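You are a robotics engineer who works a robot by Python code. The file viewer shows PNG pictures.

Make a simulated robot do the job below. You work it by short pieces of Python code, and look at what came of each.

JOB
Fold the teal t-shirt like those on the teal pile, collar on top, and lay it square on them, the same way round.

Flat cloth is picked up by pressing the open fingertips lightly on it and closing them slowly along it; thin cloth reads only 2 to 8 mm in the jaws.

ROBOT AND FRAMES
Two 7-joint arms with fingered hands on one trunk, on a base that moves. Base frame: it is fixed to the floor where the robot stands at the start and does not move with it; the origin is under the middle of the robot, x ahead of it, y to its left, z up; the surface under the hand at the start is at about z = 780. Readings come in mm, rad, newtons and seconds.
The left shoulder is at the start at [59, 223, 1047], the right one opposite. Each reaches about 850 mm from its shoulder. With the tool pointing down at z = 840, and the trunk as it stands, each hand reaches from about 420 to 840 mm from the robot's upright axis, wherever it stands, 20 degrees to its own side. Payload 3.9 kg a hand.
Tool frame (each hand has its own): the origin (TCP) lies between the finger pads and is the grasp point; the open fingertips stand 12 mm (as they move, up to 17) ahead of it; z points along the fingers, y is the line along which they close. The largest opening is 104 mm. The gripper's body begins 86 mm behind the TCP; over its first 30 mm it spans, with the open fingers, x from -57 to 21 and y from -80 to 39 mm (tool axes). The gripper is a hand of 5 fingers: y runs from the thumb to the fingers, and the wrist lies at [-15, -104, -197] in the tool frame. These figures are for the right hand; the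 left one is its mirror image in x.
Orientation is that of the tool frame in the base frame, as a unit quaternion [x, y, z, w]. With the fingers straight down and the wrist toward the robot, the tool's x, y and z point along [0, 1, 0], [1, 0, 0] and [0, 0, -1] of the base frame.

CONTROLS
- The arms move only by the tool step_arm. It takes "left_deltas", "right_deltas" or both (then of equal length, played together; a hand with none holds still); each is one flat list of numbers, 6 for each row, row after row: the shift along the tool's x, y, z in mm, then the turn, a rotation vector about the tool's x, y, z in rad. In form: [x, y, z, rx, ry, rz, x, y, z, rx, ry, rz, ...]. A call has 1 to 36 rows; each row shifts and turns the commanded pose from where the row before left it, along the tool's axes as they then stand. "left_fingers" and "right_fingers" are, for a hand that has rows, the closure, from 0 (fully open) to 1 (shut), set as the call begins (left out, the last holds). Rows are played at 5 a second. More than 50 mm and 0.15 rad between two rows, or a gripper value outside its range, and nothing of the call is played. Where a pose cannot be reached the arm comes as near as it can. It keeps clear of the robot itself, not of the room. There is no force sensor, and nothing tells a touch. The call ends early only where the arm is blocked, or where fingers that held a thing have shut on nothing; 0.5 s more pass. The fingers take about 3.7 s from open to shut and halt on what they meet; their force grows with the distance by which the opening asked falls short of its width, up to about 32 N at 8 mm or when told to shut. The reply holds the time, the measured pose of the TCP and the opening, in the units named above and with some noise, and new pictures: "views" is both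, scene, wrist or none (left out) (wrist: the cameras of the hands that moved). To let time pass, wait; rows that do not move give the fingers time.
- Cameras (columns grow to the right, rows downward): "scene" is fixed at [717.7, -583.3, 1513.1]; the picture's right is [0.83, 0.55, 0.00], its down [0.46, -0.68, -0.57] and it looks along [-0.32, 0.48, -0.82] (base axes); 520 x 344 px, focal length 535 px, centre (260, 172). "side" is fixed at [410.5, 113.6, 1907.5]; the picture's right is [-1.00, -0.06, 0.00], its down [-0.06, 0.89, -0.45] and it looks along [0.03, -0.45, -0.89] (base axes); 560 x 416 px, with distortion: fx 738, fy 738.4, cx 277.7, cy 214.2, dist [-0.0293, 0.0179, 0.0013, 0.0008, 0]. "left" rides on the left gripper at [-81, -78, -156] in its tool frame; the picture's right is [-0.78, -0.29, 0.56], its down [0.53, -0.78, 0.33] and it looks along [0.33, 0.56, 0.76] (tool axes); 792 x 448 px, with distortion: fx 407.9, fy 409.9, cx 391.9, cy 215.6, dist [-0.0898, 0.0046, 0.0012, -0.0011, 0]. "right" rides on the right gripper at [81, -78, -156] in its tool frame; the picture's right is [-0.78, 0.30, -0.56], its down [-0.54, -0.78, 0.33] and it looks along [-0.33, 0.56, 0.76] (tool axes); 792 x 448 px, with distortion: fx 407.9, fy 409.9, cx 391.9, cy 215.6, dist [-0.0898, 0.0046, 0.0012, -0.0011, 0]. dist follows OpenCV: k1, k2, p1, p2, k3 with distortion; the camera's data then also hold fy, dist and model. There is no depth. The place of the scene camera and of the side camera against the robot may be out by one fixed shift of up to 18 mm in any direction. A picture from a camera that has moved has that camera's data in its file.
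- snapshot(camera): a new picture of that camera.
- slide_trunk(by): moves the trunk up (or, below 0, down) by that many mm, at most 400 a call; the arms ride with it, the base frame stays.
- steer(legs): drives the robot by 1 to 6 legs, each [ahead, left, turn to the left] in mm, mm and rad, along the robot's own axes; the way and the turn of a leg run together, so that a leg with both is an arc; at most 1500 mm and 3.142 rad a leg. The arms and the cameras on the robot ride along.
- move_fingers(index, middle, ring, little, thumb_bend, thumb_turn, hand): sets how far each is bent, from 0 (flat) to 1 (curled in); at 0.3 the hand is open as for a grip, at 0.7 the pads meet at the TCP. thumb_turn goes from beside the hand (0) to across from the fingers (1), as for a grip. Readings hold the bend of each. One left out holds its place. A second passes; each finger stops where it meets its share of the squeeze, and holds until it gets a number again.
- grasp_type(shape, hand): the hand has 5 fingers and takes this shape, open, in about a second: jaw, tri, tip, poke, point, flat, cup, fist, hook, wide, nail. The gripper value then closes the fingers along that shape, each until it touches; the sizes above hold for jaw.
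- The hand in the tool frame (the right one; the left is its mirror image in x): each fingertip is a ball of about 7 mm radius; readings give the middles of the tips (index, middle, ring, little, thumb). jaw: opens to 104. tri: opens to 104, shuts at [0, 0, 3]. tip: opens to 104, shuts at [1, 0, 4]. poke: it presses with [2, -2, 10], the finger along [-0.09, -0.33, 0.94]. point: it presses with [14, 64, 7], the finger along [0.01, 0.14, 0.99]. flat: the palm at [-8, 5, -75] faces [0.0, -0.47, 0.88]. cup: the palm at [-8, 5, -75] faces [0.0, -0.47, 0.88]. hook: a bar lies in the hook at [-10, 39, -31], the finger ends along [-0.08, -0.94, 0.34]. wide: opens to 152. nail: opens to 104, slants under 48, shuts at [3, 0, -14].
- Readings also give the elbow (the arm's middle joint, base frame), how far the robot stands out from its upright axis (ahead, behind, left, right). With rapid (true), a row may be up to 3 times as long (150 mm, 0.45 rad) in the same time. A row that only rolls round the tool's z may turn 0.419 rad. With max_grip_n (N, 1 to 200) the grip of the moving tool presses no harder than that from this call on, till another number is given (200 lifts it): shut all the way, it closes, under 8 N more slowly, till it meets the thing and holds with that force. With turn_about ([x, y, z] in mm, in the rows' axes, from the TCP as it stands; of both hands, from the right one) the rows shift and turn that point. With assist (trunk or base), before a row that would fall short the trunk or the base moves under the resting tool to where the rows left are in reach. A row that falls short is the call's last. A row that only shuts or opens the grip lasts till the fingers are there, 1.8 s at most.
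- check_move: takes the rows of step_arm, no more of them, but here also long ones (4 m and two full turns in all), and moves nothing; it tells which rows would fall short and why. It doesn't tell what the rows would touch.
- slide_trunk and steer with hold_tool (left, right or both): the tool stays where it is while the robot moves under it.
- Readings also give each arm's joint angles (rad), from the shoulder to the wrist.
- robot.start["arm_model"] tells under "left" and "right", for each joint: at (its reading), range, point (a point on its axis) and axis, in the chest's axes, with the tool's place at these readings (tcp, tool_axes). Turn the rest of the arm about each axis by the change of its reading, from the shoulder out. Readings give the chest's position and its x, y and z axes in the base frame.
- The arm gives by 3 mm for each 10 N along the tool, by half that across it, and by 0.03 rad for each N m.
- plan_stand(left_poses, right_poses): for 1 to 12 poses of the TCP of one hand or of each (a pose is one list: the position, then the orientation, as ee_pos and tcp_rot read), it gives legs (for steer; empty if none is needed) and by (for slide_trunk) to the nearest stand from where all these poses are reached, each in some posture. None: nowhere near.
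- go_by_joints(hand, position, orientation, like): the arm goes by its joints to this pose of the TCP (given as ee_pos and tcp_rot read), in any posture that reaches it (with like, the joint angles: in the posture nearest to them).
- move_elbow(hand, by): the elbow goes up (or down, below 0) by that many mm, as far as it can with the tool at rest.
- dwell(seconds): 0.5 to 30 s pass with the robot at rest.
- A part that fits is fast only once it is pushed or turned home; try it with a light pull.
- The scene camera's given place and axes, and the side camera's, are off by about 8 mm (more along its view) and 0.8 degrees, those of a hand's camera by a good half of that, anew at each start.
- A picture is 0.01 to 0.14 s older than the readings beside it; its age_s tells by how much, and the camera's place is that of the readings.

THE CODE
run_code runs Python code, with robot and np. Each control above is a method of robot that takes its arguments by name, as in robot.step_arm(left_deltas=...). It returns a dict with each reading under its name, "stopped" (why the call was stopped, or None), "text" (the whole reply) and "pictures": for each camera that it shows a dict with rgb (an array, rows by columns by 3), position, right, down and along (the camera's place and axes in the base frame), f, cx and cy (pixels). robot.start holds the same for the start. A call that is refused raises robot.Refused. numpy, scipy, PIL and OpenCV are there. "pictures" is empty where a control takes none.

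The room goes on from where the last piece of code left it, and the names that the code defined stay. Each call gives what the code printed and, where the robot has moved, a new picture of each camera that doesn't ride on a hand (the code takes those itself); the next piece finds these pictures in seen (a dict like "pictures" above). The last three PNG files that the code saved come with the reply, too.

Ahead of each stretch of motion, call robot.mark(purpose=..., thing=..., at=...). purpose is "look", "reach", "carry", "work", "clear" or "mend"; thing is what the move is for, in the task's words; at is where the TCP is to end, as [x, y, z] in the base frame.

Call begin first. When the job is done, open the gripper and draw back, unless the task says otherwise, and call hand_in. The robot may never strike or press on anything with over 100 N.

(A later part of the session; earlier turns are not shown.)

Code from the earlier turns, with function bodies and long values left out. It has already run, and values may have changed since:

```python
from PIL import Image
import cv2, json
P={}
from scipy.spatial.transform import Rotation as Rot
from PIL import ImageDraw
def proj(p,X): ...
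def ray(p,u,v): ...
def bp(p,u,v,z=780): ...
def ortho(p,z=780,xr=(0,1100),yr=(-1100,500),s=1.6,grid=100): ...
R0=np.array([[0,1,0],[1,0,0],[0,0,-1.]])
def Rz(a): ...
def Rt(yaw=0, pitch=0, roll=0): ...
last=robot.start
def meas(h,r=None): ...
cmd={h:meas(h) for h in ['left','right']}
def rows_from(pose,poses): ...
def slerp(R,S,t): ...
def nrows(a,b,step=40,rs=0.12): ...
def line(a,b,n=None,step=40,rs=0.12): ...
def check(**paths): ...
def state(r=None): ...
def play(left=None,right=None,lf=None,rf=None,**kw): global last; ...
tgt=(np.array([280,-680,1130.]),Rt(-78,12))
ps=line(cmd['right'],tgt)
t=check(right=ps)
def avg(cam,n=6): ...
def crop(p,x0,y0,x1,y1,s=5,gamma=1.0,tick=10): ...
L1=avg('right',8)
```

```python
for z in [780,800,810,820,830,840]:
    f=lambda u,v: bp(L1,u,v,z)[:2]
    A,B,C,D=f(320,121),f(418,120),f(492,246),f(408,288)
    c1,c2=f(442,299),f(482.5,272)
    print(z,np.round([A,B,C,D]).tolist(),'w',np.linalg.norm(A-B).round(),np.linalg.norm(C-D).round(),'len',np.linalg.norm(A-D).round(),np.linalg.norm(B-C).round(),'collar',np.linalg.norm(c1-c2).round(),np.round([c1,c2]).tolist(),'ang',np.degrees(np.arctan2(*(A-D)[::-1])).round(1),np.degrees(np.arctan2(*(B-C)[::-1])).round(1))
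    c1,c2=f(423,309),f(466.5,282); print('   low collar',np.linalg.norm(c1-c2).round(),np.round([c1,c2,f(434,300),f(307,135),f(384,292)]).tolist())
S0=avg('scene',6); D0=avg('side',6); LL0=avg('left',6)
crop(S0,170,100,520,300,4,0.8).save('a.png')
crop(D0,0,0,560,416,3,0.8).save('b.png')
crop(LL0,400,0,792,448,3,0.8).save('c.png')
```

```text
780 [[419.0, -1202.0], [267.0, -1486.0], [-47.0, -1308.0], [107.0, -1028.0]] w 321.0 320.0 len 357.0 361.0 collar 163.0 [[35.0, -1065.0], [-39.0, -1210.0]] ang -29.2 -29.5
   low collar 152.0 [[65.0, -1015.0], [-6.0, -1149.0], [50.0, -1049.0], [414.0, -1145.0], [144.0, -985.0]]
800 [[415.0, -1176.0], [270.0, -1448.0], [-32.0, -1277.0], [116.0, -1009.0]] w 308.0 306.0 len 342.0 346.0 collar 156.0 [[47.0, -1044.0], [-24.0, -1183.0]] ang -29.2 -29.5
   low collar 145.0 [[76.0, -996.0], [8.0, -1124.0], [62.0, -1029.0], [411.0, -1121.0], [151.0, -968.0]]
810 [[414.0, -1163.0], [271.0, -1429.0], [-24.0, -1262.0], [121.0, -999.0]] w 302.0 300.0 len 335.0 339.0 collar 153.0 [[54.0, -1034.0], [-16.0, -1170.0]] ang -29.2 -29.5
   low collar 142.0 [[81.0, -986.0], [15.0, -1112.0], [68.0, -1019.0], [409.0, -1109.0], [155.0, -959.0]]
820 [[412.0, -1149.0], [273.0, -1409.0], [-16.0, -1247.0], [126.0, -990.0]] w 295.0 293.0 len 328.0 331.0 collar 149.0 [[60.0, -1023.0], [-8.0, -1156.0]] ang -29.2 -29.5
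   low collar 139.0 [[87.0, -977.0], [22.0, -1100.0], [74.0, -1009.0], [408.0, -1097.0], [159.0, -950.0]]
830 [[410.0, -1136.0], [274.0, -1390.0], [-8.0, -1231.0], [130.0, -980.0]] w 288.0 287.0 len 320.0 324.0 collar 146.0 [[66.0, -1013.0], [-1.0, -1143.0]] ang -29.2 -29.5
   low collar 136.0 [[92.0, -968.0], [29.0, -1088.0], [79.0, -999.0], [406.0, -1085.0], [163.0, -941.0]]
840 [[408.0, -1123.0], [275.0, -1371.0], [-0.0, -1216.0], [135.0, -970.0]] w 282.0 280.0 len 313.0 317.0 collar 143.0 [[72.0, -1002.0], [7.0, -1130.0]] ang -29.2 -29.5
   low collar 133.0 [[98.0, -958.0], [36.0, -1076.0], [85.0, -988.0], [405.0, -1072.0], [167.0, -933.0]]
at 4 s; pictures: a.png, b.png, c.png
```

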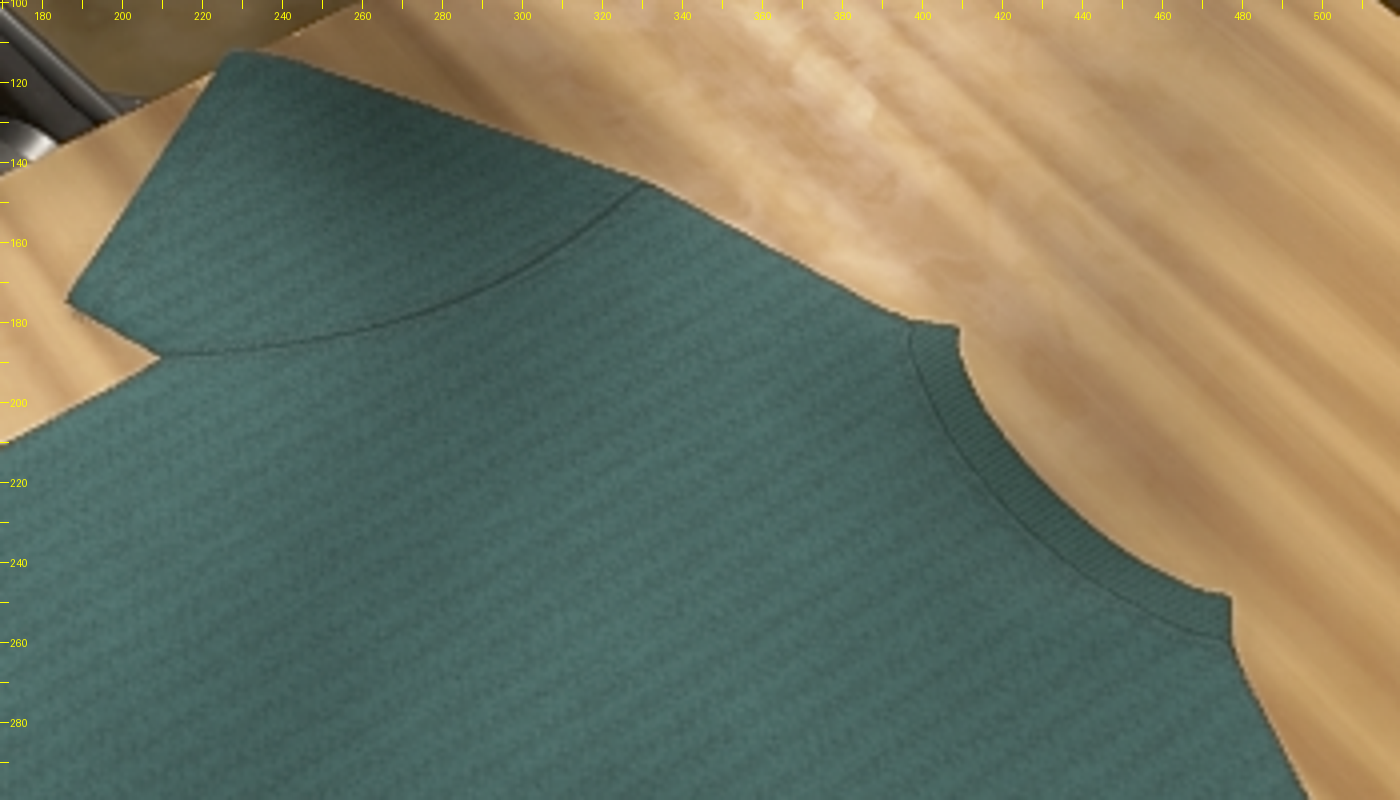

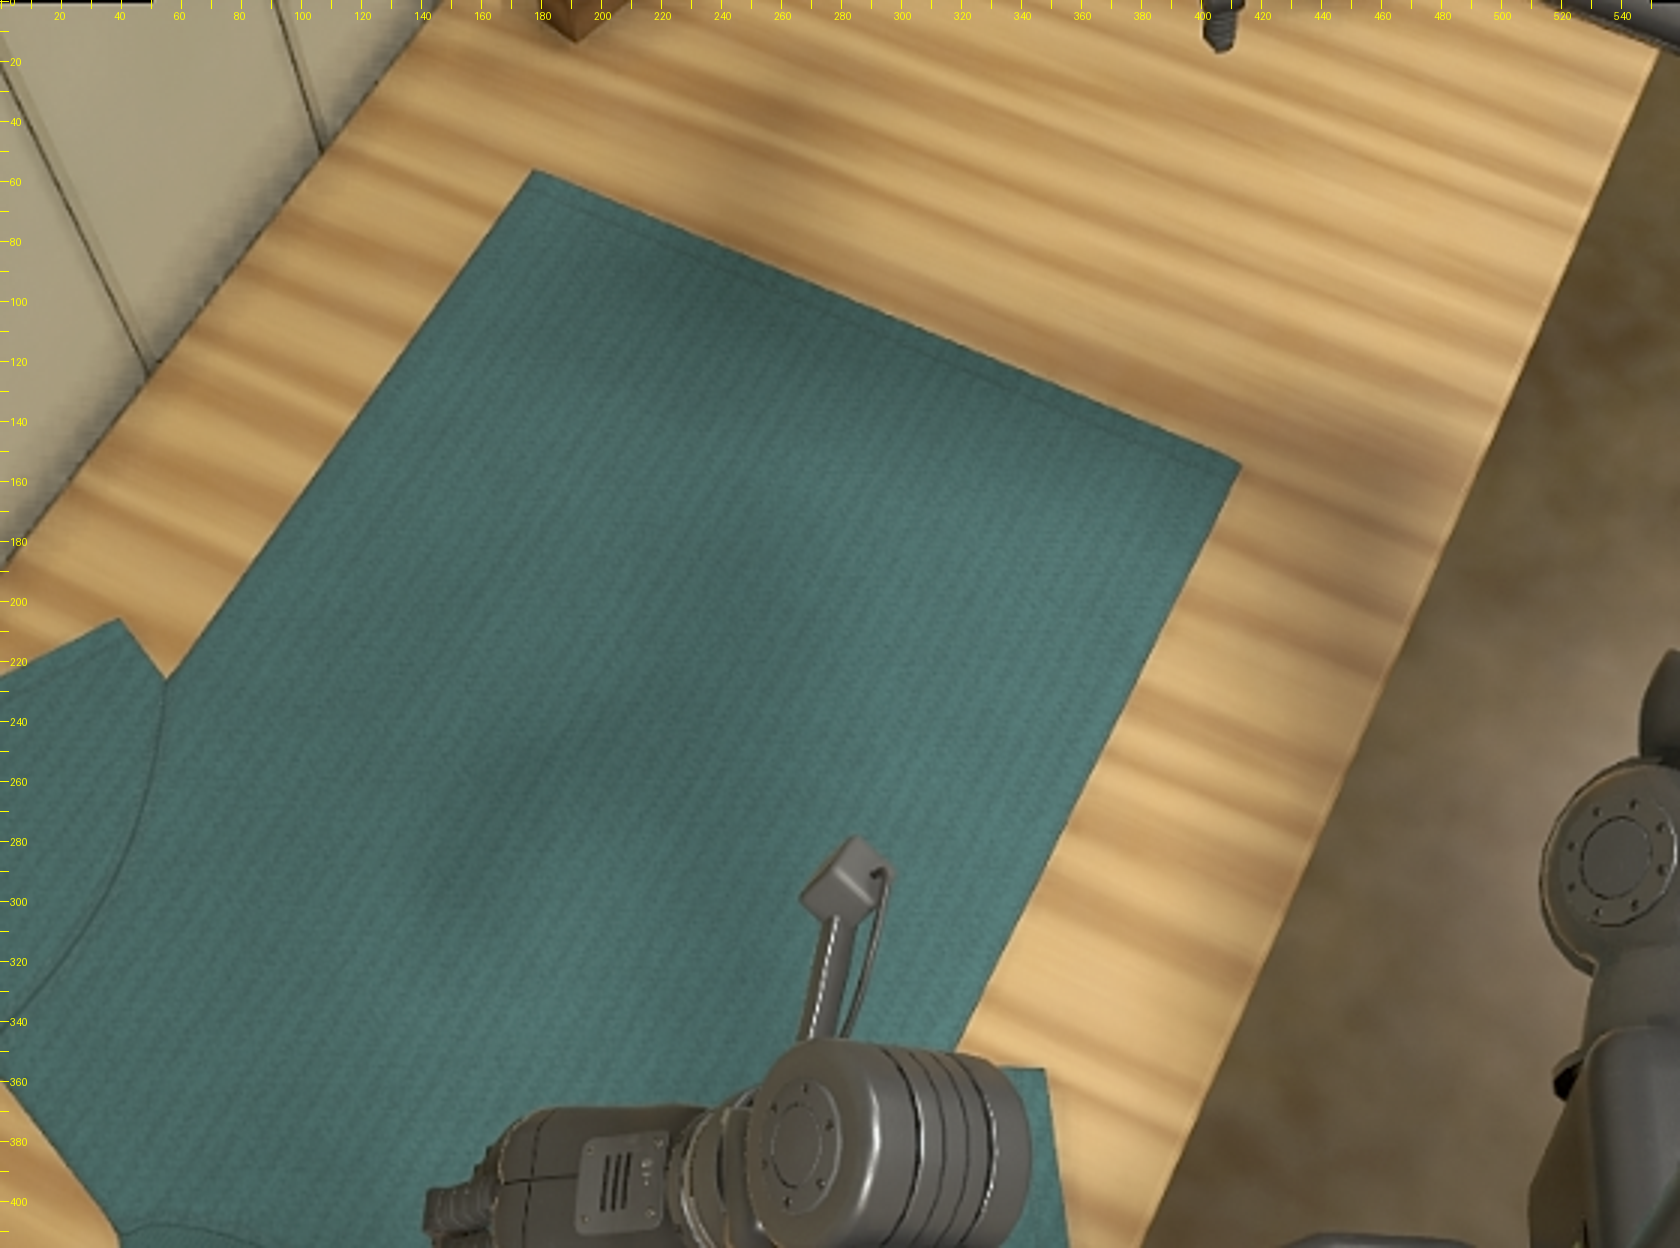

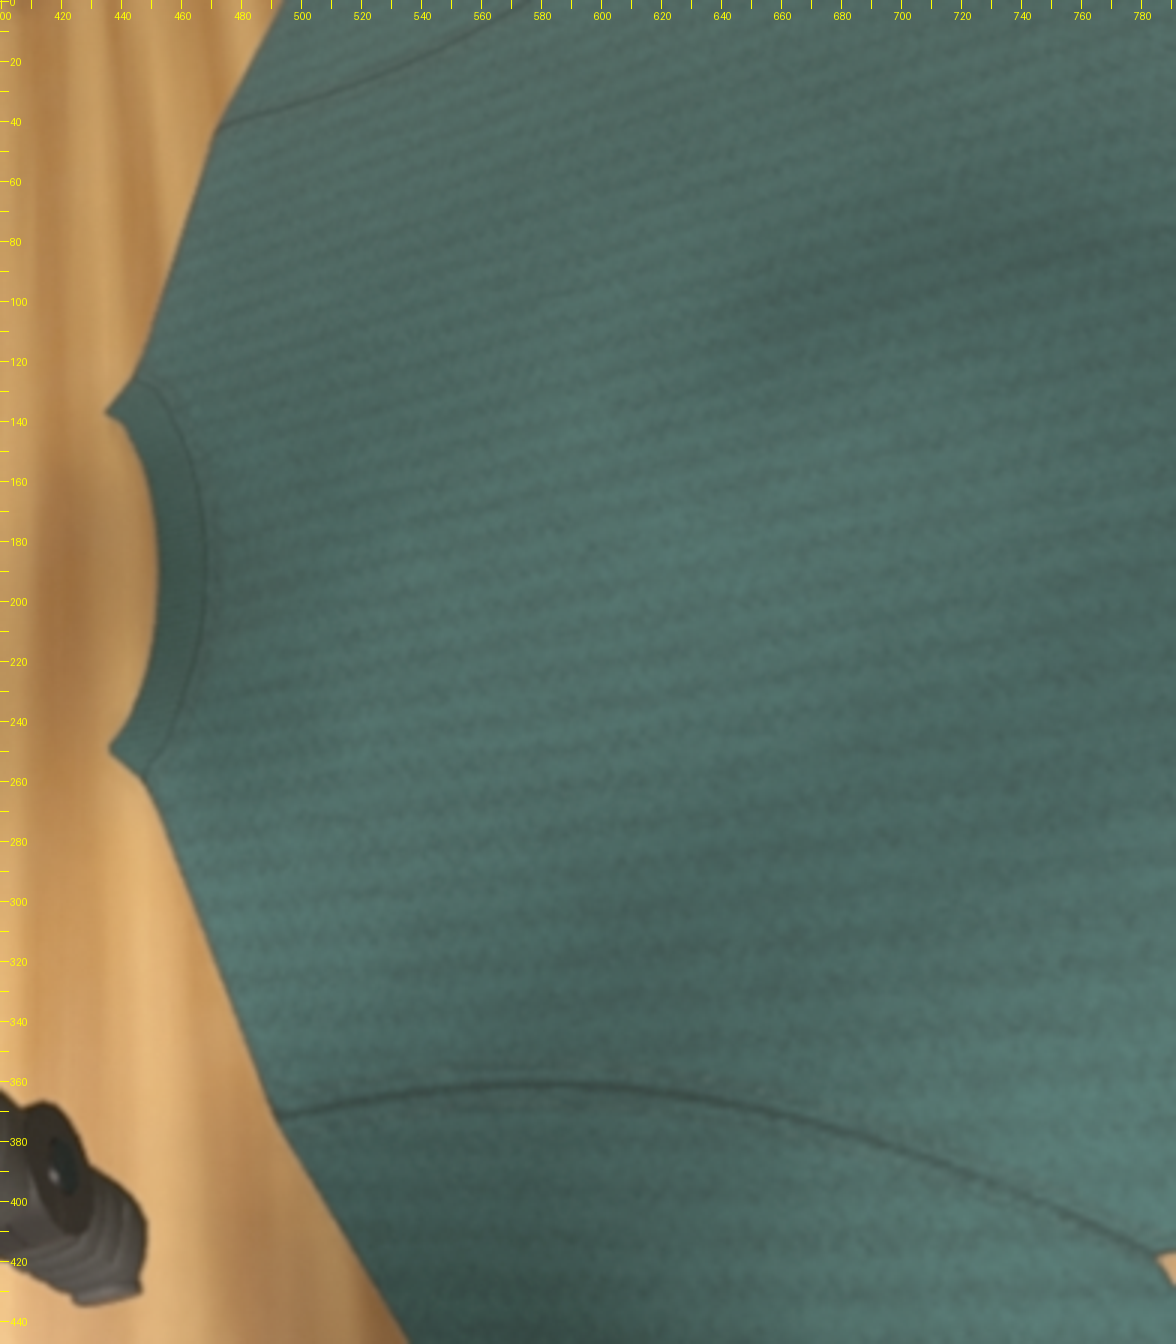

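```python
R_0=P['right']
a=crop(R_0,0,140,80,230,6,0.8); b=crop(R_0,350,0,430,90,6,0.8); c=crop(L1,0,30,110,140,5,0.8)
W=Image.new('RGB',(1520,550)); W.paste(a,(0,0)); W.paste(b,(485,0)); W.paste(c,(970,0)); W.save('a.png')
def mark_pts(im_p,pts,x0,y0,x1,y1,s,gamma=0.6):
    im=crop(im_p,x0,y0,x1,y1,s,gamma); d=ImageDraw.Draw(im)
    for X in pts:
        u,v=proj(im_p,X); rr=7*im_p['f']/((X-im_p['position'])@im_p['along'])*s
        c=((u-x0+.5)*s,(v-y0+.5)*s); d.ellipse([c[0]-rr,c[1]-rr,c[0]+rr,c[1]+rr],outline='red')
    return im
def tips(h,r=None):
    r=r or last; p,R=meas(h,r); return p+np.array(r[h+'_fingertips'])@R.T
a=mark_pts(L1,tips('right'),320,160,540,448,3); b=mark_pts(LL0,tips('left'),270,160,490,448,3)
W=Image.new('RGB',(1330,870)); W.paste(a,(0,0)); W.paste(b,(670,0)); W.save('b.png')
a=mark_pts(S0,tips('left'),280,0,420,100,5); b=mark_pts(P['side'],tips('right',robot.start),300,70,440,170,5)
c=mark_pts(P['scene'],tips('right',robot.start),0,150,140,250,5); d=mark_pts(D0,tips('left'),110,340,250,416,5)
W=Image.new('RGB',(1410,1010)); W.paste(a,(0,0)); W.paste(b,(705,0)); W.paste(c,(0,505)); W.paste(d,(705,505)); W.save('c.png')
```

```text
at 4 s; pictures: a.png, b.png, c.png
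```

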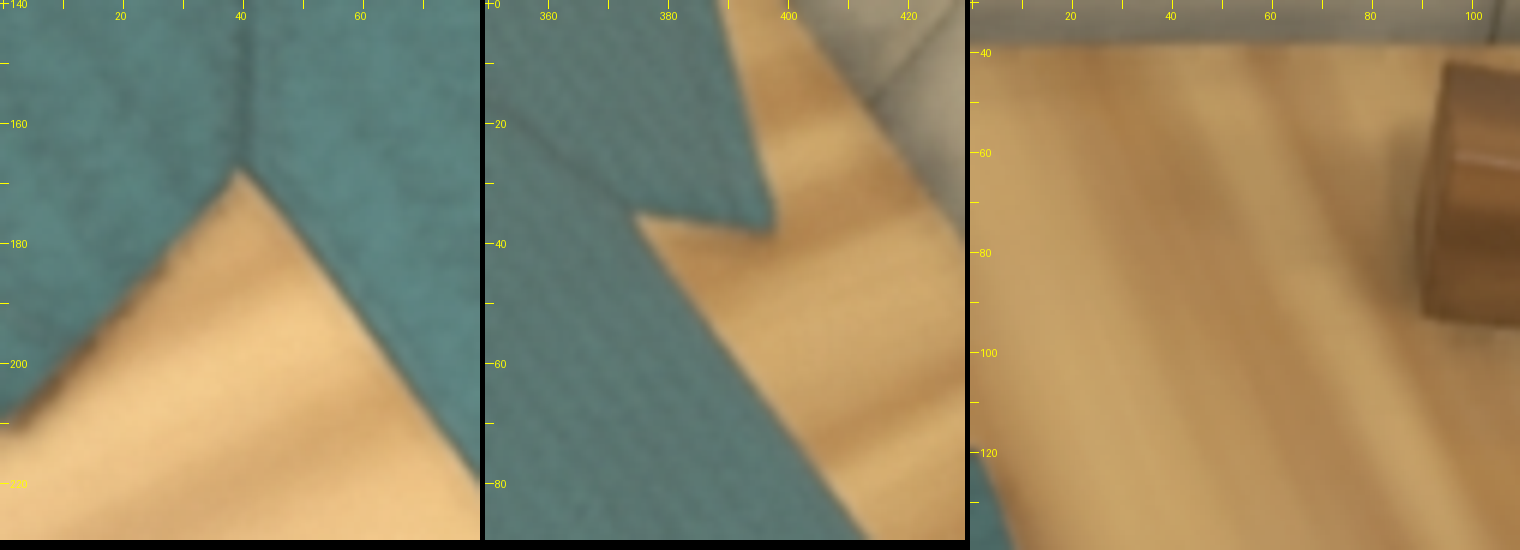

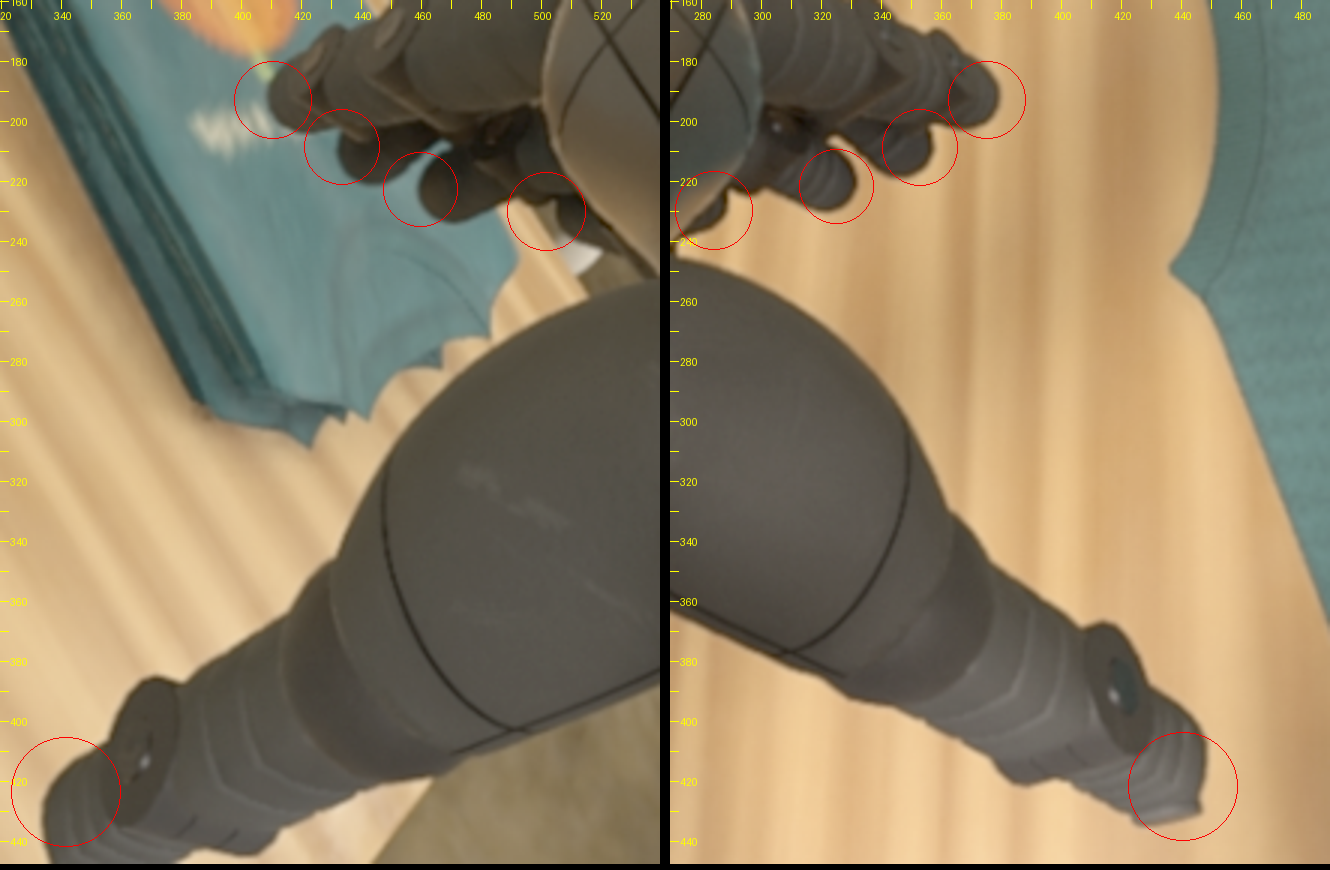

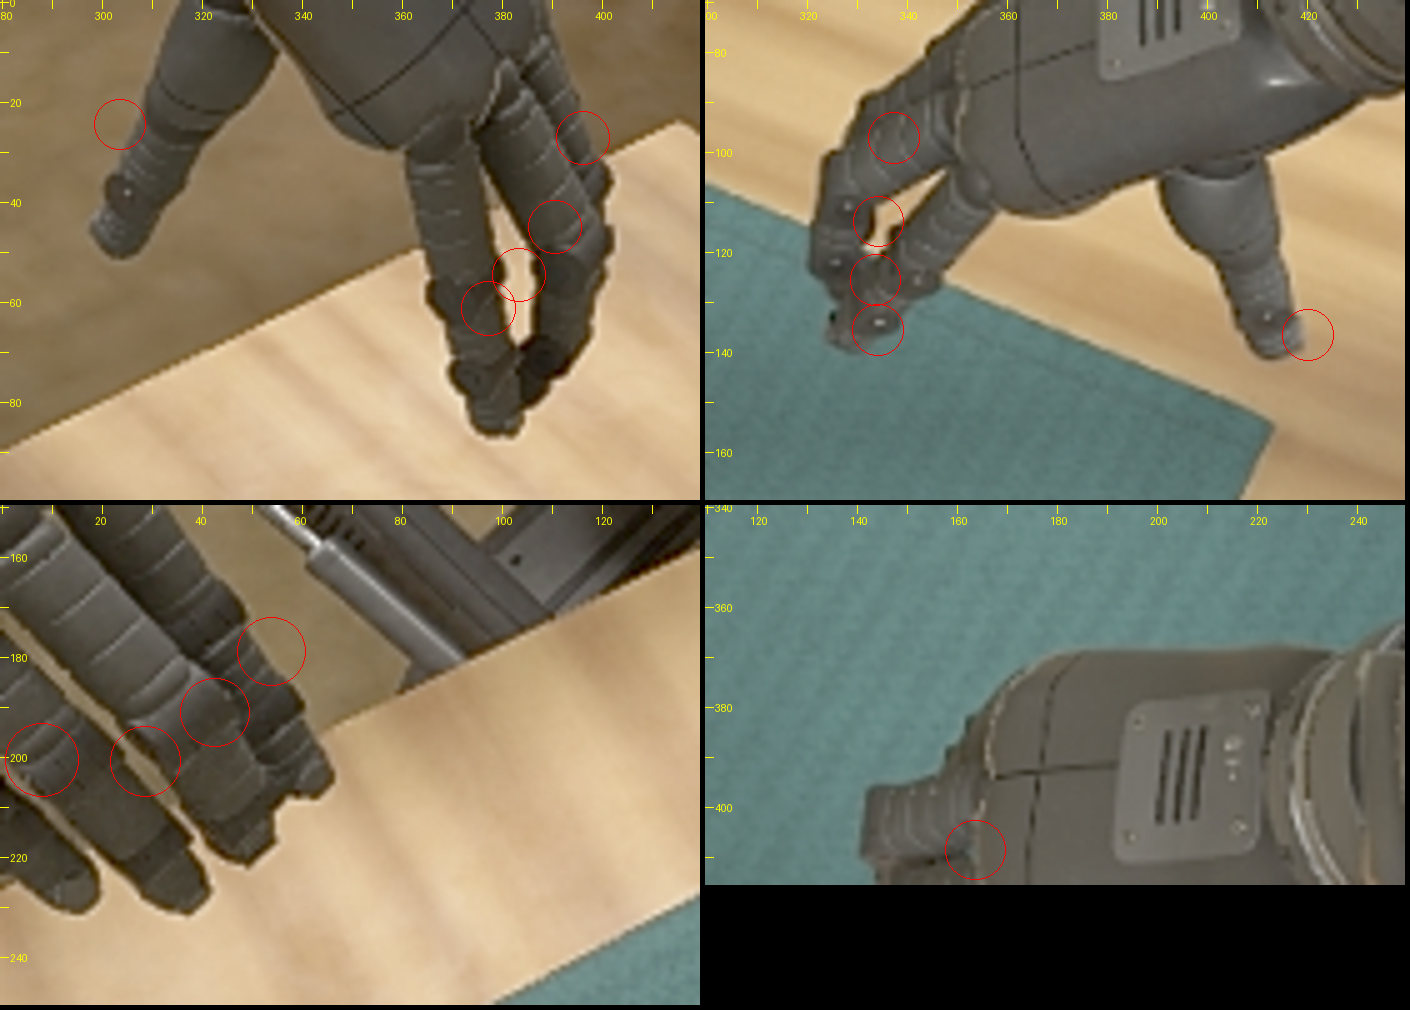

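```python
from scipy.optimize import least_squares
def corr(p,c,hand=None):
    # c: 6 numbers: shift (camera axes right,down,along) and rotvec (camera axes)
    Rm=np.stack([p['right'],p['down'],p['along']],1)
    U,_,Vt=np.linalg.svd(Rm); Rm=U@Vt
    q=dict(p); q['position']=p['position']+Rm@c[:3]
    R2=Rm@Rot.from_rotvec(c[3:6]).as_matrix()
    q['right'],q['down'],q['along']=R2.T
    return q
views={'S0':('scene',S0),'D0':('side',D0),'LL0':('left',LL0),'R0':('right',R_0),'L1':('right',L1)}
obs=[('S0','napit',209.5,188.5),('S0','nslow',186,174.5),('S0','nsh',330.5,145),('S0','nct',409,181),('S0','fct',477,248.5),('S0','ncb',397,179.5),('S0','fcb',477,260),
('LL0','fsh',471.5,42.5),('LL0','fcb',444.5,125),('LL0','fct',434,137),('LL0','nct',435.5,249),('LL0','ncb',447.5,258.5),('LL0','nsh',491,371.5),('LL0','napit',784.5,418.5),
('D0','fhem',177.5,56),('D0','nhem',413.5,154.5),('D0','fapit',55,226),('D0','fslow',39.5,205.5),('D0','nslow',347.5,355.5),('D0','fcb',39.5,411),('D0','blk',191,13.5),
('R0','napit',39.5,167),('R0','nslow',2.5,211.5),('R0','fapit',373.5,35),('R0','fslow',398,38.5),
('L1','fhem',1.5,119),('L1','blk',90,93)]
st0=robot.start; st1=last
# fingertip observations: (view, hand, state, finger, u, v)
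fobs=[('L1','right',st1,0,421,191.5),('L1','right',st1,1,444,209),('L1','right',st1,2,470.5,222),('L1','right',st1,4,351,431),
('LL0','left',st1,0,367,191),('LL0','left',st1,1,345,207),('LL0','left',st1,2,320,219),('LL0','left',st1,4,431,418),
('S0','left',st1,0,378.5,81.5),('S0','left',st1,4,303,46),('D0','right',st0,0,329,135),('D0','right',st0,4,413,136),
('S0','right',st0,0,13.5,225),('S0','right',st0,1,35,225),('S0','right',st0,2,48.5,215.5),('D0','right',st1,4,406,12)]
cams=['scene','side','left','right']
def run_ba(zprior=(781,5),verbose=True):
    names=sorted({o[1] for o in obs}); 
    x0=np.zeros(24+3+1+6+2*len(names)); x0[27]=781
    for i,n in enumerate(names):
        o=[o for o in obs if o[1]==n][0]; x0[34+2*i:36+2*i]=bp(views[o[0]][1],o[2],o[3])[:2]
    def getc(x,v):
        c,p=views[v]; k=cams.index(c); q=corr(p,x[6*k:6*k+6])
        if k<2: q['position']=q['position']+x[24:27]
        return q
    def res(x):
        r=[]; C={v:getc(x,v) for v in views}
        for v,n,u,w in obs:
            i=names.index(n); r+=list((proj(C[v],[x[34+2*i],x[35+2*i],x[27]])-[u,w])/0.8)
        for v,h,st,f,u,w in fobs:
            p,R=meas(h,st); off=(x[31:34] if f==4 else x[28:31])*([1,1,1] if h=='right' else [-1,1,1])
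            r+=list((proj(C[v],p+R@(np.array(st[h+'_fingertips'][f])+off))-[u,w])/(2.0 if f==4 else 1.5))
        for k in range(4):
            s=(np.array([5,5,9]),0.009) if k<2 else (np.array([3,3,4]),0.006)
            r+=list(x[6*k:6*k+3]/s[0])+list(x[6*k+3:6*k+6]/s[1])
        r+=list(x[24:27]/9)+[(x[27]-zprior[0])/zprior[1]]+list(x[28:34]/4)
        return np.array(r)
    s=least_squares(res,x0,loss='soft_l1',f_scale=2,x_scale='jac'); x=s.x
    pts={n:x[34+2*i:36+2*i] for i,n in enumerate(names)}
    if verbose:
        cov=np.linalg.inv(s.jac.T@s.jac)
        print('z',x[27].round(1),'+-',np.sqrt(cov[27,27]).round(1),'shift',x[24:27].round(1),'tipoff',x[28:34].round(1),'cost',s.cost)
        for k in range(4): print(cams[k],x[6*k:6*k+3].round(1),np.degrees(x[6*k+3:6*k+6]).round(2))
        print(np.round(res(x)[:2*len(obs)+2*len(fobs)],1))
    return x,pts
X,pts=run_ba()
def fix(p,cam):
    k=cams.index(cam); q=corr(p,X[6*k:6*k+6])
    if k<2: q['position']=q['position']+X[24:27]
    return q
ax=(pts['ncb']+pts['fcb']-pts['nhem']-pts['fhem']); print('axis',np.degrees(np.arctan2(ax[1],ax[0]))-90)
TH=np.degrees(np.arctan2(ax[1],ax[0]))-90
def uv(p): return Rz(-TH)[:2,:2]@np.asarray(p)[:2]
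for n,p in pts.items(): print(n,p.round(1),uv(p).round(1))
```

```text
z 782.9 +- 3.0 shift [-6.2 19.3 15.2] tipoff [-2.2  2.8  0.3 -1.6  0.   1.4] cost 132.61129947882063
scene [ 1.5 -3.3  1.4] [ 0.07 -0.35  0.3 ]
side [ 1.4 -0.1 -8.4] [ 0.33 -0.14 -0.46]
left [ 1.5  0.3 -4.3] [ 0.04  0.24 -0.37]
right [-1.4 -0.9  2.9] [ 0.03 -0.56  0.28]
[ -0.4  -0.4  -2.1   1.4   1.1  -1.    0.2  -0.3   0.1   0.2  -0.   -0.2
   0.1   0.7   0.    0.   -0.6  -0.3   0.    0.2   0.2  -0.1   0.   -0.1
   0.7  -0.   -0.    0.1  -0.9  -0.3  -0.    0.   -0.   -0.2  -0.3  -0.5
  -0.4   0.6   1.1   0.4   0.4   0.3   0.3  -0.3  -0.3  -0.5  -0.2  -0.
  -0.6   0.2   0.2   0.6   0.   -0.4   0.2   0.8   0.2  -0.5  -0.1   0.3
  -0.1  -0.1   0.1   0.3   0.4  -0.2  -0.9   0.2   0.   -0.2  -0.7   0.7
  -0.7  -0.4  -0.4  -0.7   0.3   0.1  25.3  -9.7   3.4  -1.2 -15.   12.1
   0.7  -0.2]
axis -22.64970312960314
blk [ 650.  -897.1] [ 945.3 -577.6]
fapit [ 826.7 -401.6] [917.6 -52.3]
fcb [783.6 -85.1] [755.9 223.2]
fct [776.3 -65.8] [741.8 238.2]
fhem [ 664.9 -787.3] [ 916.8 -470.5]
fsh [ 876.6 -174.1] [876.  176.9]
fslow [ 863.  -439.9] [965.8 -73.6]
napit [ 364.5 -203.5] [414.7 -47.5]
ncb [617.8 -15.7] [576.2 223.4]
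nct [636.   -7.1] [589.7 238.4]
nhem [ 203.3 -591.2] [ 415.3 -467.3]
nsh [489.1 -10.8] [455.5 178.4]
nslow [ 314.1 -206.3] [369.3 -69.5]
at 4 s; pictures: none, as the robot has not moved
```

```python
fobs=[o for o in fobs if not (o[0]=='S0' and o[1]=='right')]+[('S0','right',st0,0,61,202.5),('S0','right',st0,1,48.5,215.5),('S0','right',st0,2,35,225),('S0','right',st0,3,13.5,225)]
X,pts=run_ba()
ax=(pts['ncb']+pts['fcb']-pts['nhem']-pts['fhem']); TH=np.degrees(np.arctan2(ax[1],ax[0]))-90; print(TH)
for n,p in pts.items(): print(n,p.round(1),uv(p).round(1))
def xy(u,v,z=None):
    p=Rz(TH)[:2,:2]@np.array([u,v],float)
    return p if z is None else np.r_[p,z]
def orthoT(p,z=783,ur=(250,1100),vr=(-600,400),s=1.0,grid=50,gamma=0.8):
    us=np.arange(ur[1],ur[0],-s); vs=np.arange(vr[1],vr[0],-s)
    V,U=np.meshgrid(vs,us); Pw=np.stack([U,V,np.full_like(U,z)],-1)@Rz(TH).T
    w=proj(p,Pw).astype(np.float32)
    im=cv2.remap(((p['rgb']/255.)**gamma*255).astype(np.uint8),w[...,0],w[...,1],cv2.INTER_CUBIC)
    im=Image.fromarray(im)
    if grid:
        d=ImageDraw.Draw(im,'RGBA')
        for x in range(int(np.ceil(ur[0]/grid)*grid),int(ur[1])+1,grid):
            r=(ur[1]-x)/s; d.line([(0,r),(im.width,r)],fill=(255,255,255,45)); d.text((2,r),str(x),fill=(255,255,0))
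        for y in range(int(np.ceil(vr[0]/grid)*grid),int(vr[1])+1,grid):
            c=(vr[1]-y)/s; d.line([(c,0),(c,im.height)],fill=(255,255,255,45)); d.text((c+2,2),str(y),fill=(255,255,0))
    return im
def mosaic(ps,**kw):
    out=None
    for p in ps:
        a=np.array(orthoT(p,**kw)); m=np.array(orthoT(p,**{**kw,'grid':0})).sum(-1)>0
        if out is None: out=a; got=m
        else: 
            out[~got]=a[~got]; got|=m
    return Image.fromarray(out)
mosaic([fix(S0,'scene'),fix(D0,'side'),fix(LL0,'left'),fix(L1,'right')],vr=(-1400,550),s=1.25,grid=100).save('a.png')
Lf=fix(L1,'right')
for z in [783,800,810,820,830]:
    f=lambda u,v: uv(bp(Lf,u,v,z))
    A,B,C,D=f(320,121),f(418,120),f(492,246),f(408,288)
    c1,c2=f(442,299),f(482.5,272)
    print(z,np.round([A,B,C,D]).tolist(),'w',np.linalg.norm(A-B).round(),np.linalg.norm(C-D).round(),'len',np.linalg.norm(A-D).round(),np.linalg.norm(B-C).round(),'collar',np.linalg.norm(c1-c2).round(),np.round([c1,c2]).tolist(),'ang',np.degrees(np.arctan2(*(A-D)[::-1])).round(1),np.degrees(np.arctan2(*(B-C)[::-1])).round(1))
    c1,c2=f(423,309),f(466.5,282); print('   low collar',np.linalg.norm(c1-c2).round(),np.round([c1,c2,f(434,300),f(307,135),f(384,292)]).tolist())
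orthoT(Lf,z=815,ur=(350,950),vr=(-1350,-750),s=0.6,gamma=0.6).save('b.png')
```

```text
z 781.1 +- 3.0 shift [-7.9  7.5 14.5] tipoff [-0.2  1.7 -1.1 -0.8 -0.6  1.3] cost 13.818903777084238
scene [-1.9 -1.1 -2.8] [0.6  0.21 0.19]
side [  0.3   1.6 -12.8] [-0.08 -0.16 -0.32]
left [ 2.5 -0.1 -6.3] [ 0.08  0.2  -0.24]
right [-3.1 -1.9  2.3] [-0.19 -0.33 -0.05]
[ 0.6 -0.9 -0.6  1.   1.3 -0.5  0.  -0.  -0.1  0.  -0.1  0.1 -0.4  0.3
  0.   0.  -0.5 -0.4 -0.1 -0.1  0.  -0.  -0.1 -0.   0.6  0.2  0.1  0.2
 -0.6 -0.2 -0.   0.  -0.   0.  -0.4 -0.3  0.2  0.1  0.3  0.3  0.5  0.1
  0.5  0.2 -0.3 -0.4 -0.   0.  -0.6  0.4  0.1  0.4 -0.1 -0.4  0.1  0.3
  0.1 -0.8 -0.1  0.1 -0.2  0.3  0.3  0.3  0.6 -0.2 -0.7  0.2 -0.2 -0.3
 -0.5  0.   0.2 -0.4 -0.4 -0.   0.2  0.4  0.1 -0.3 -1.   0.1 -0.1 -0.4
 -0.2  0.1  0.8  0.3]
-22.950635373790604
blk [ 647.2 -895.5] [ 945.2 -572.2]
fapit [ 826.1 -402.5] [917.7 -48.5]
fcb [785.4 -86.5] [757.  226.6]
fct [778.6 -67. ] [743.1 242. ]
fhem [ 662.3 -786. ] [ 916.4 -465.6]
fsh [ 878.8 -176.2] [878.  180.5]
fslow [ 862.4 -440.8] [966.  -69.6]
napit [ 362.9 -204.9] [414.  -47.2]
ncb [618.5 -15.9] [575.7 226.5]
nct [636.9  -7.2] [589.3 241.7]
nhem [ 202.3 -590.1] [ 416.3 -464.5]
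nsh [488.7 -10.8] [454.2 180.6]
nslow [ 312.8 -207.4] [368.9 -69. ]
783 [[852.0, -930.0], [822.0, -1240.0], [472.0, -1202.0], [504.0, -893.0]] w 312.0 310.0 len 350.0 353.0 collar 158.0 [[453.0, -953.0], [442.0, -1111.0]] ang -6.0 -6.2
   low collar 148.0 [[460.0, -897.0], [447.0, -1044.0], [460.0, -933.0], [826.0, -880.0], [520.0, -841.0]]
800 [[840.0, -911.0], [812.0, -1210.0], [474.0, -1173.0], [504.0, -875.0]] w 301.0 300.0 len 338.0 340.0 collar 153.0 [[455.0, -933.0], [445.0, -1086.0]] ang -6.0 -6.2
   low collar 142.0 [[463.0, -879.0], [450.0, -1021.0], [463.0, -914.0], [815.0, -863.0], [521.0, -824.0]]
810 [[834.0, -899.0], [806.0, -1192.0], [475.0, -1156.0], [505.0, -865.0]] w 294.0 293.0 len 331.0 333.0 collar 149.0 [[457.0, -921.0], [447.0, -1070.0]] ang -6.0 -6.2
   low collar 139.0 [[464.0, -868.0], [452.0, -1007.0], [464.0, -903.0], [809.0, -852.0], [521.0, -815.0]]
820 [[827.0, -888.0], [800.0, -1175.0], [476.0, -1139.0], [506.0, -854.0]] w 288.0 287.0 len 323.0 326.0 collar 146.0 [[459.0, -910.0], [448.0, -1055.0]] ang -6.0 -6.2
   low collar 136.0 [[465.0, -858.0], [454.0, -993.0], [466.0, -891.0], [803.0, -842.0], [521.0, -805.0]]
830 [[820.0, -877.0], [794.0, -1157.0], [478.0, -1122.0], [506.0, -843.0]] w 281.0 280.0 len 316.0 318.0 collar 143.0 [[460.0, -898.0], [450.0, -1040.0]] ang -6.0 -6.2
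   low collar 133.0 [[467.0, -847.0], [456.0, -980.0], [467.0, -880.0], [797.0, -832.0], [521.0, -796.0]]
at 4 s; pictures: a.png, b.png
```

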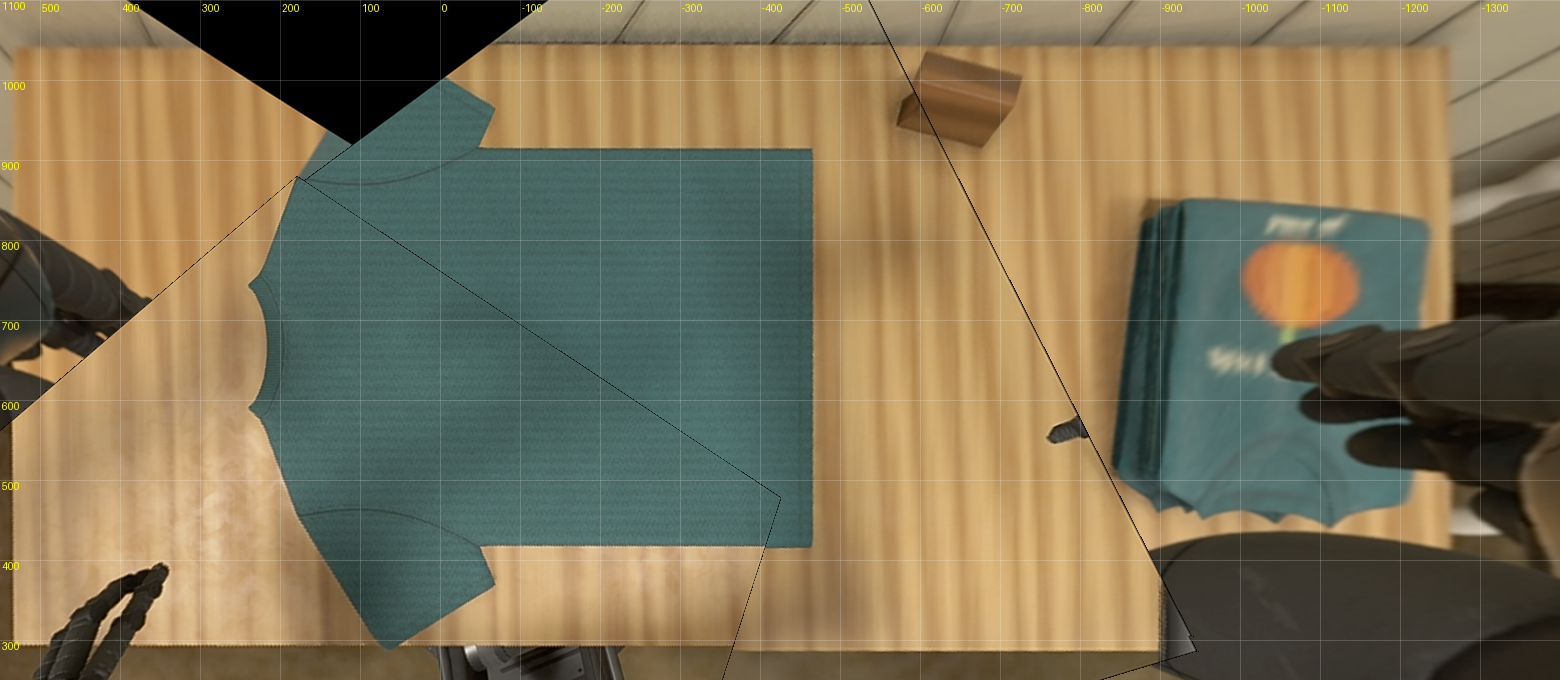

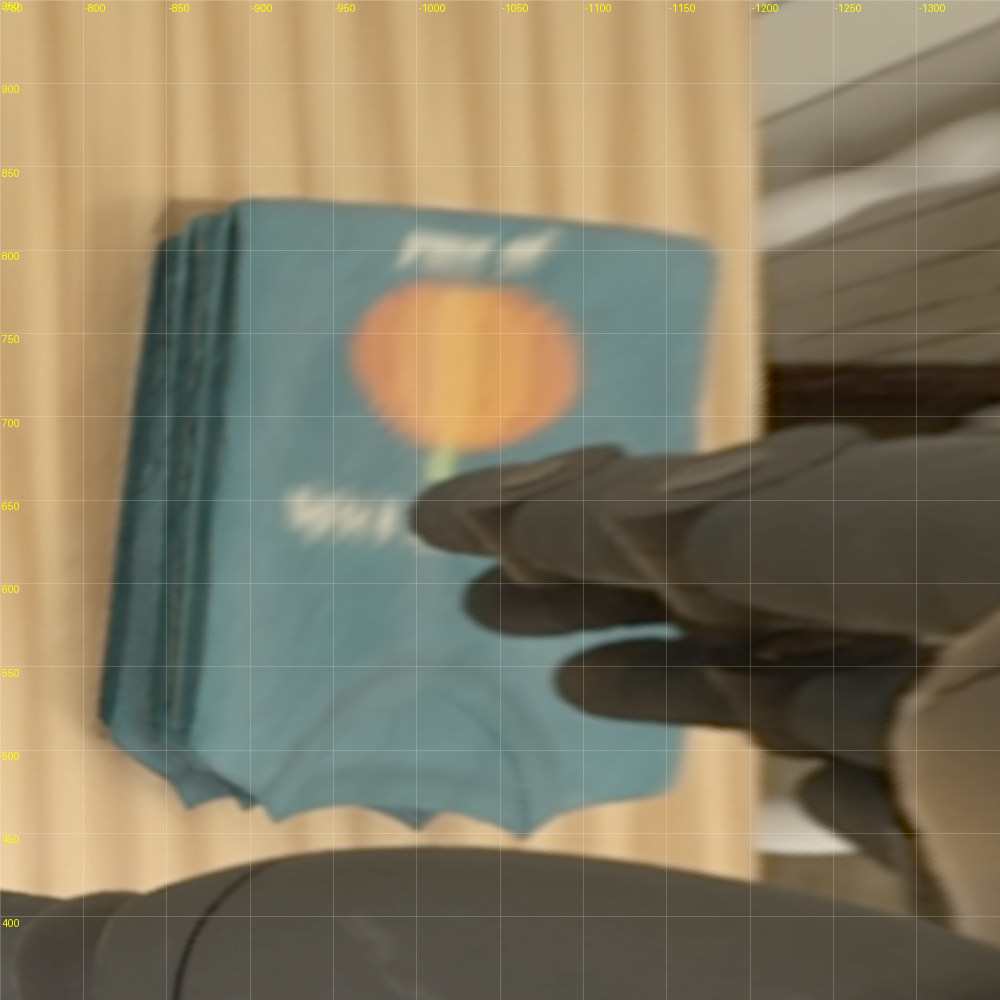

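```python
def T(u,v,z,yaw=0,pitch=0,roll=0): return (xy(u,v,z),Rt(TH+yaw,pitch,roll))
def pl(P_): return np.r_[P_[0],Rot.from_matrix(P_[1]).as_quat()].tolist()
def stand(L,R):
    kw={}
    if L: kw['left_poses']=[pl(p) for p in L]
    if R: kw['right_poses']=[pl(p) for p in R]
    r=robot.plan_stand(**kw); 
    print(r['text']); return r
r=stand([T(330,50,797),T(523,50,960),T(720,50,800)],[T(450,-440,797),T(600,-440,800)])
print(r.keys())
for u in [900,950,980,1010]:
    print(u); r=stand([T(u,40,797),T(809,40,960),T(640,40,800)],[T(885,-440,797),T(730,-440,800)])
```

```text
legs: [[75.0, 0.0, 0.0], [0.0, 0.0, -0.262]]
by: 0.0
dict_keys(['stopped', 'text', 'legs', 'by', 'pictures'])
900
legs: [[225.0, -225.0, 0.0], [0.0, 0.0, -0.262]]
by: 100.0
950
legs: [[225.0, -225.0, 0.0], [0.0, 0.0, -0.262]]
by: 100.0
980
legs: [[225.0, -225.0, 0.0], [0.0, 0.0, -0.524]]
by: 100.0
1010
legs: [[225.0, -225.0, 0.0], [0.0, 0.0, -0.524]]
by: 100.0
at 4 s; pictures: scene, side
```

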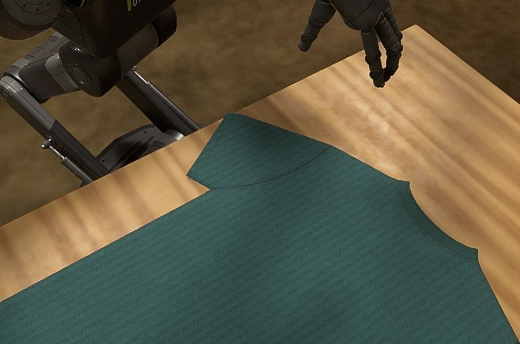

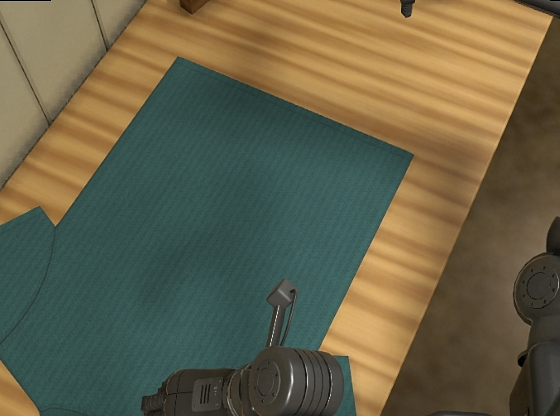

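```python
Sf=fix(S0,'scene')
crop(S0,0,0,260,200,5,0.45).save('a.png')
def bpy(p,u,v,y):
    d=ray(p,u,v); return p['position']+d*(y-p['position'][1])/d[1]
for n,(u,v) in dict(chestR=(104,57),chestL=(165,12),waist=(78,75),waistfront=(118,78),knee=(5,82),link=(95,175),linkL=(195,128),plate=(150,128)).items():
    print(n,[bpy(Sf,u,v,y).round().tolist() for y in (-120,-70,0,70,120)])
AM=robot.start['arm_model']
def fk(h,q):
    m=AM[h]; R=np.eye(3); t=np.zeros(3); J=[]
    for i in range(7):
        a=np.array(m['axis'][i]); a=a/np.linalg.norm(a); p=np.array(m['point'][i])
        J.append((R@p+t,R@a))
        Ri=Rot.from_rotvec(a*(q[i]-m['at'][i])).as_matrix()
        t=R@(p-Ri@p)+t; R=R@Ri
    return R@np.array(m['tcp'])+t,R@np.array(m['tool_axes']).T,J
def chest(r=None):
    r=r or last; return np.array(r['chest position']),np.array(r['chest axes']).T
c,C=chest(); p,R,J=fk('right',last['right_joint angles']); print(c+C@p,last['right_ee_pos'],c+C@J[3][0])
```

```text
chestR [[68.0, -120.0, 859.0], [-2.0, -70.0, 786.0], [-100.0, 0.0, 683.0], [-198.0, 70.0, 581.0], [-268.0, 120.0, 507.0]]
chestL [[243.0, -120.0, 1034.0], [192.0, -70.0, 979.0], [120.0, 0.0, 903.0], [49.0, 70.0, 827.0], [-2.0, 120.0, 773.0]]
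waist [[-35.0, -120.0, 759.0], [-116.0, -70.0, 675.0], [-230.0, 0.0, 557.0], [-344.0, 70.0, 439.0], [-425.0, 120.0, 354.0]]
waistfront [[90.0, -120.0, 819.0], [23.0, -70.0, 741.0], [-72.0, 0.0, 632.0], [-167.0, 70.0, 523.0], [-234.0, 120.0, 445.0]]
knee [[-367.0, -120.0, 556.0], [-485.0, -70.0, 450.0], [-650.0, 0.0, 300.0], [-814.0, 70.0, 151.0], [-932.0, 120.0, 45.0]]
link [[-135.0, -120.0, 328.0], [-227.0, -70.0, 197.0], [-356.0, 0.0, 13.0], [-485.0, 70.0, -171.0], [-577.0, 120.0, -303.0]]
linkL [[267.0, -120.0, 790.0], [219.0, -70.0, 709.0], [152.0, 0.0, 596.0], [84.0, 70.0, 483.0], [36.0, 120.0, 402.0]]
plate [[144.0, -120.0, 710.0], [83.0, -70.0, 620.0], [-4.0, 0.0, 495.0], [-90.0, 70.0, 369.0], [-152.0, 120.0, 279.0]]
[ 279.12636567 -676.70817576 1133.91660162] [279.6, -679.3, 1131.7] [ -51.75239033 -472.80377361 1229.01459808]
at 4 s; pictures: a.png
```

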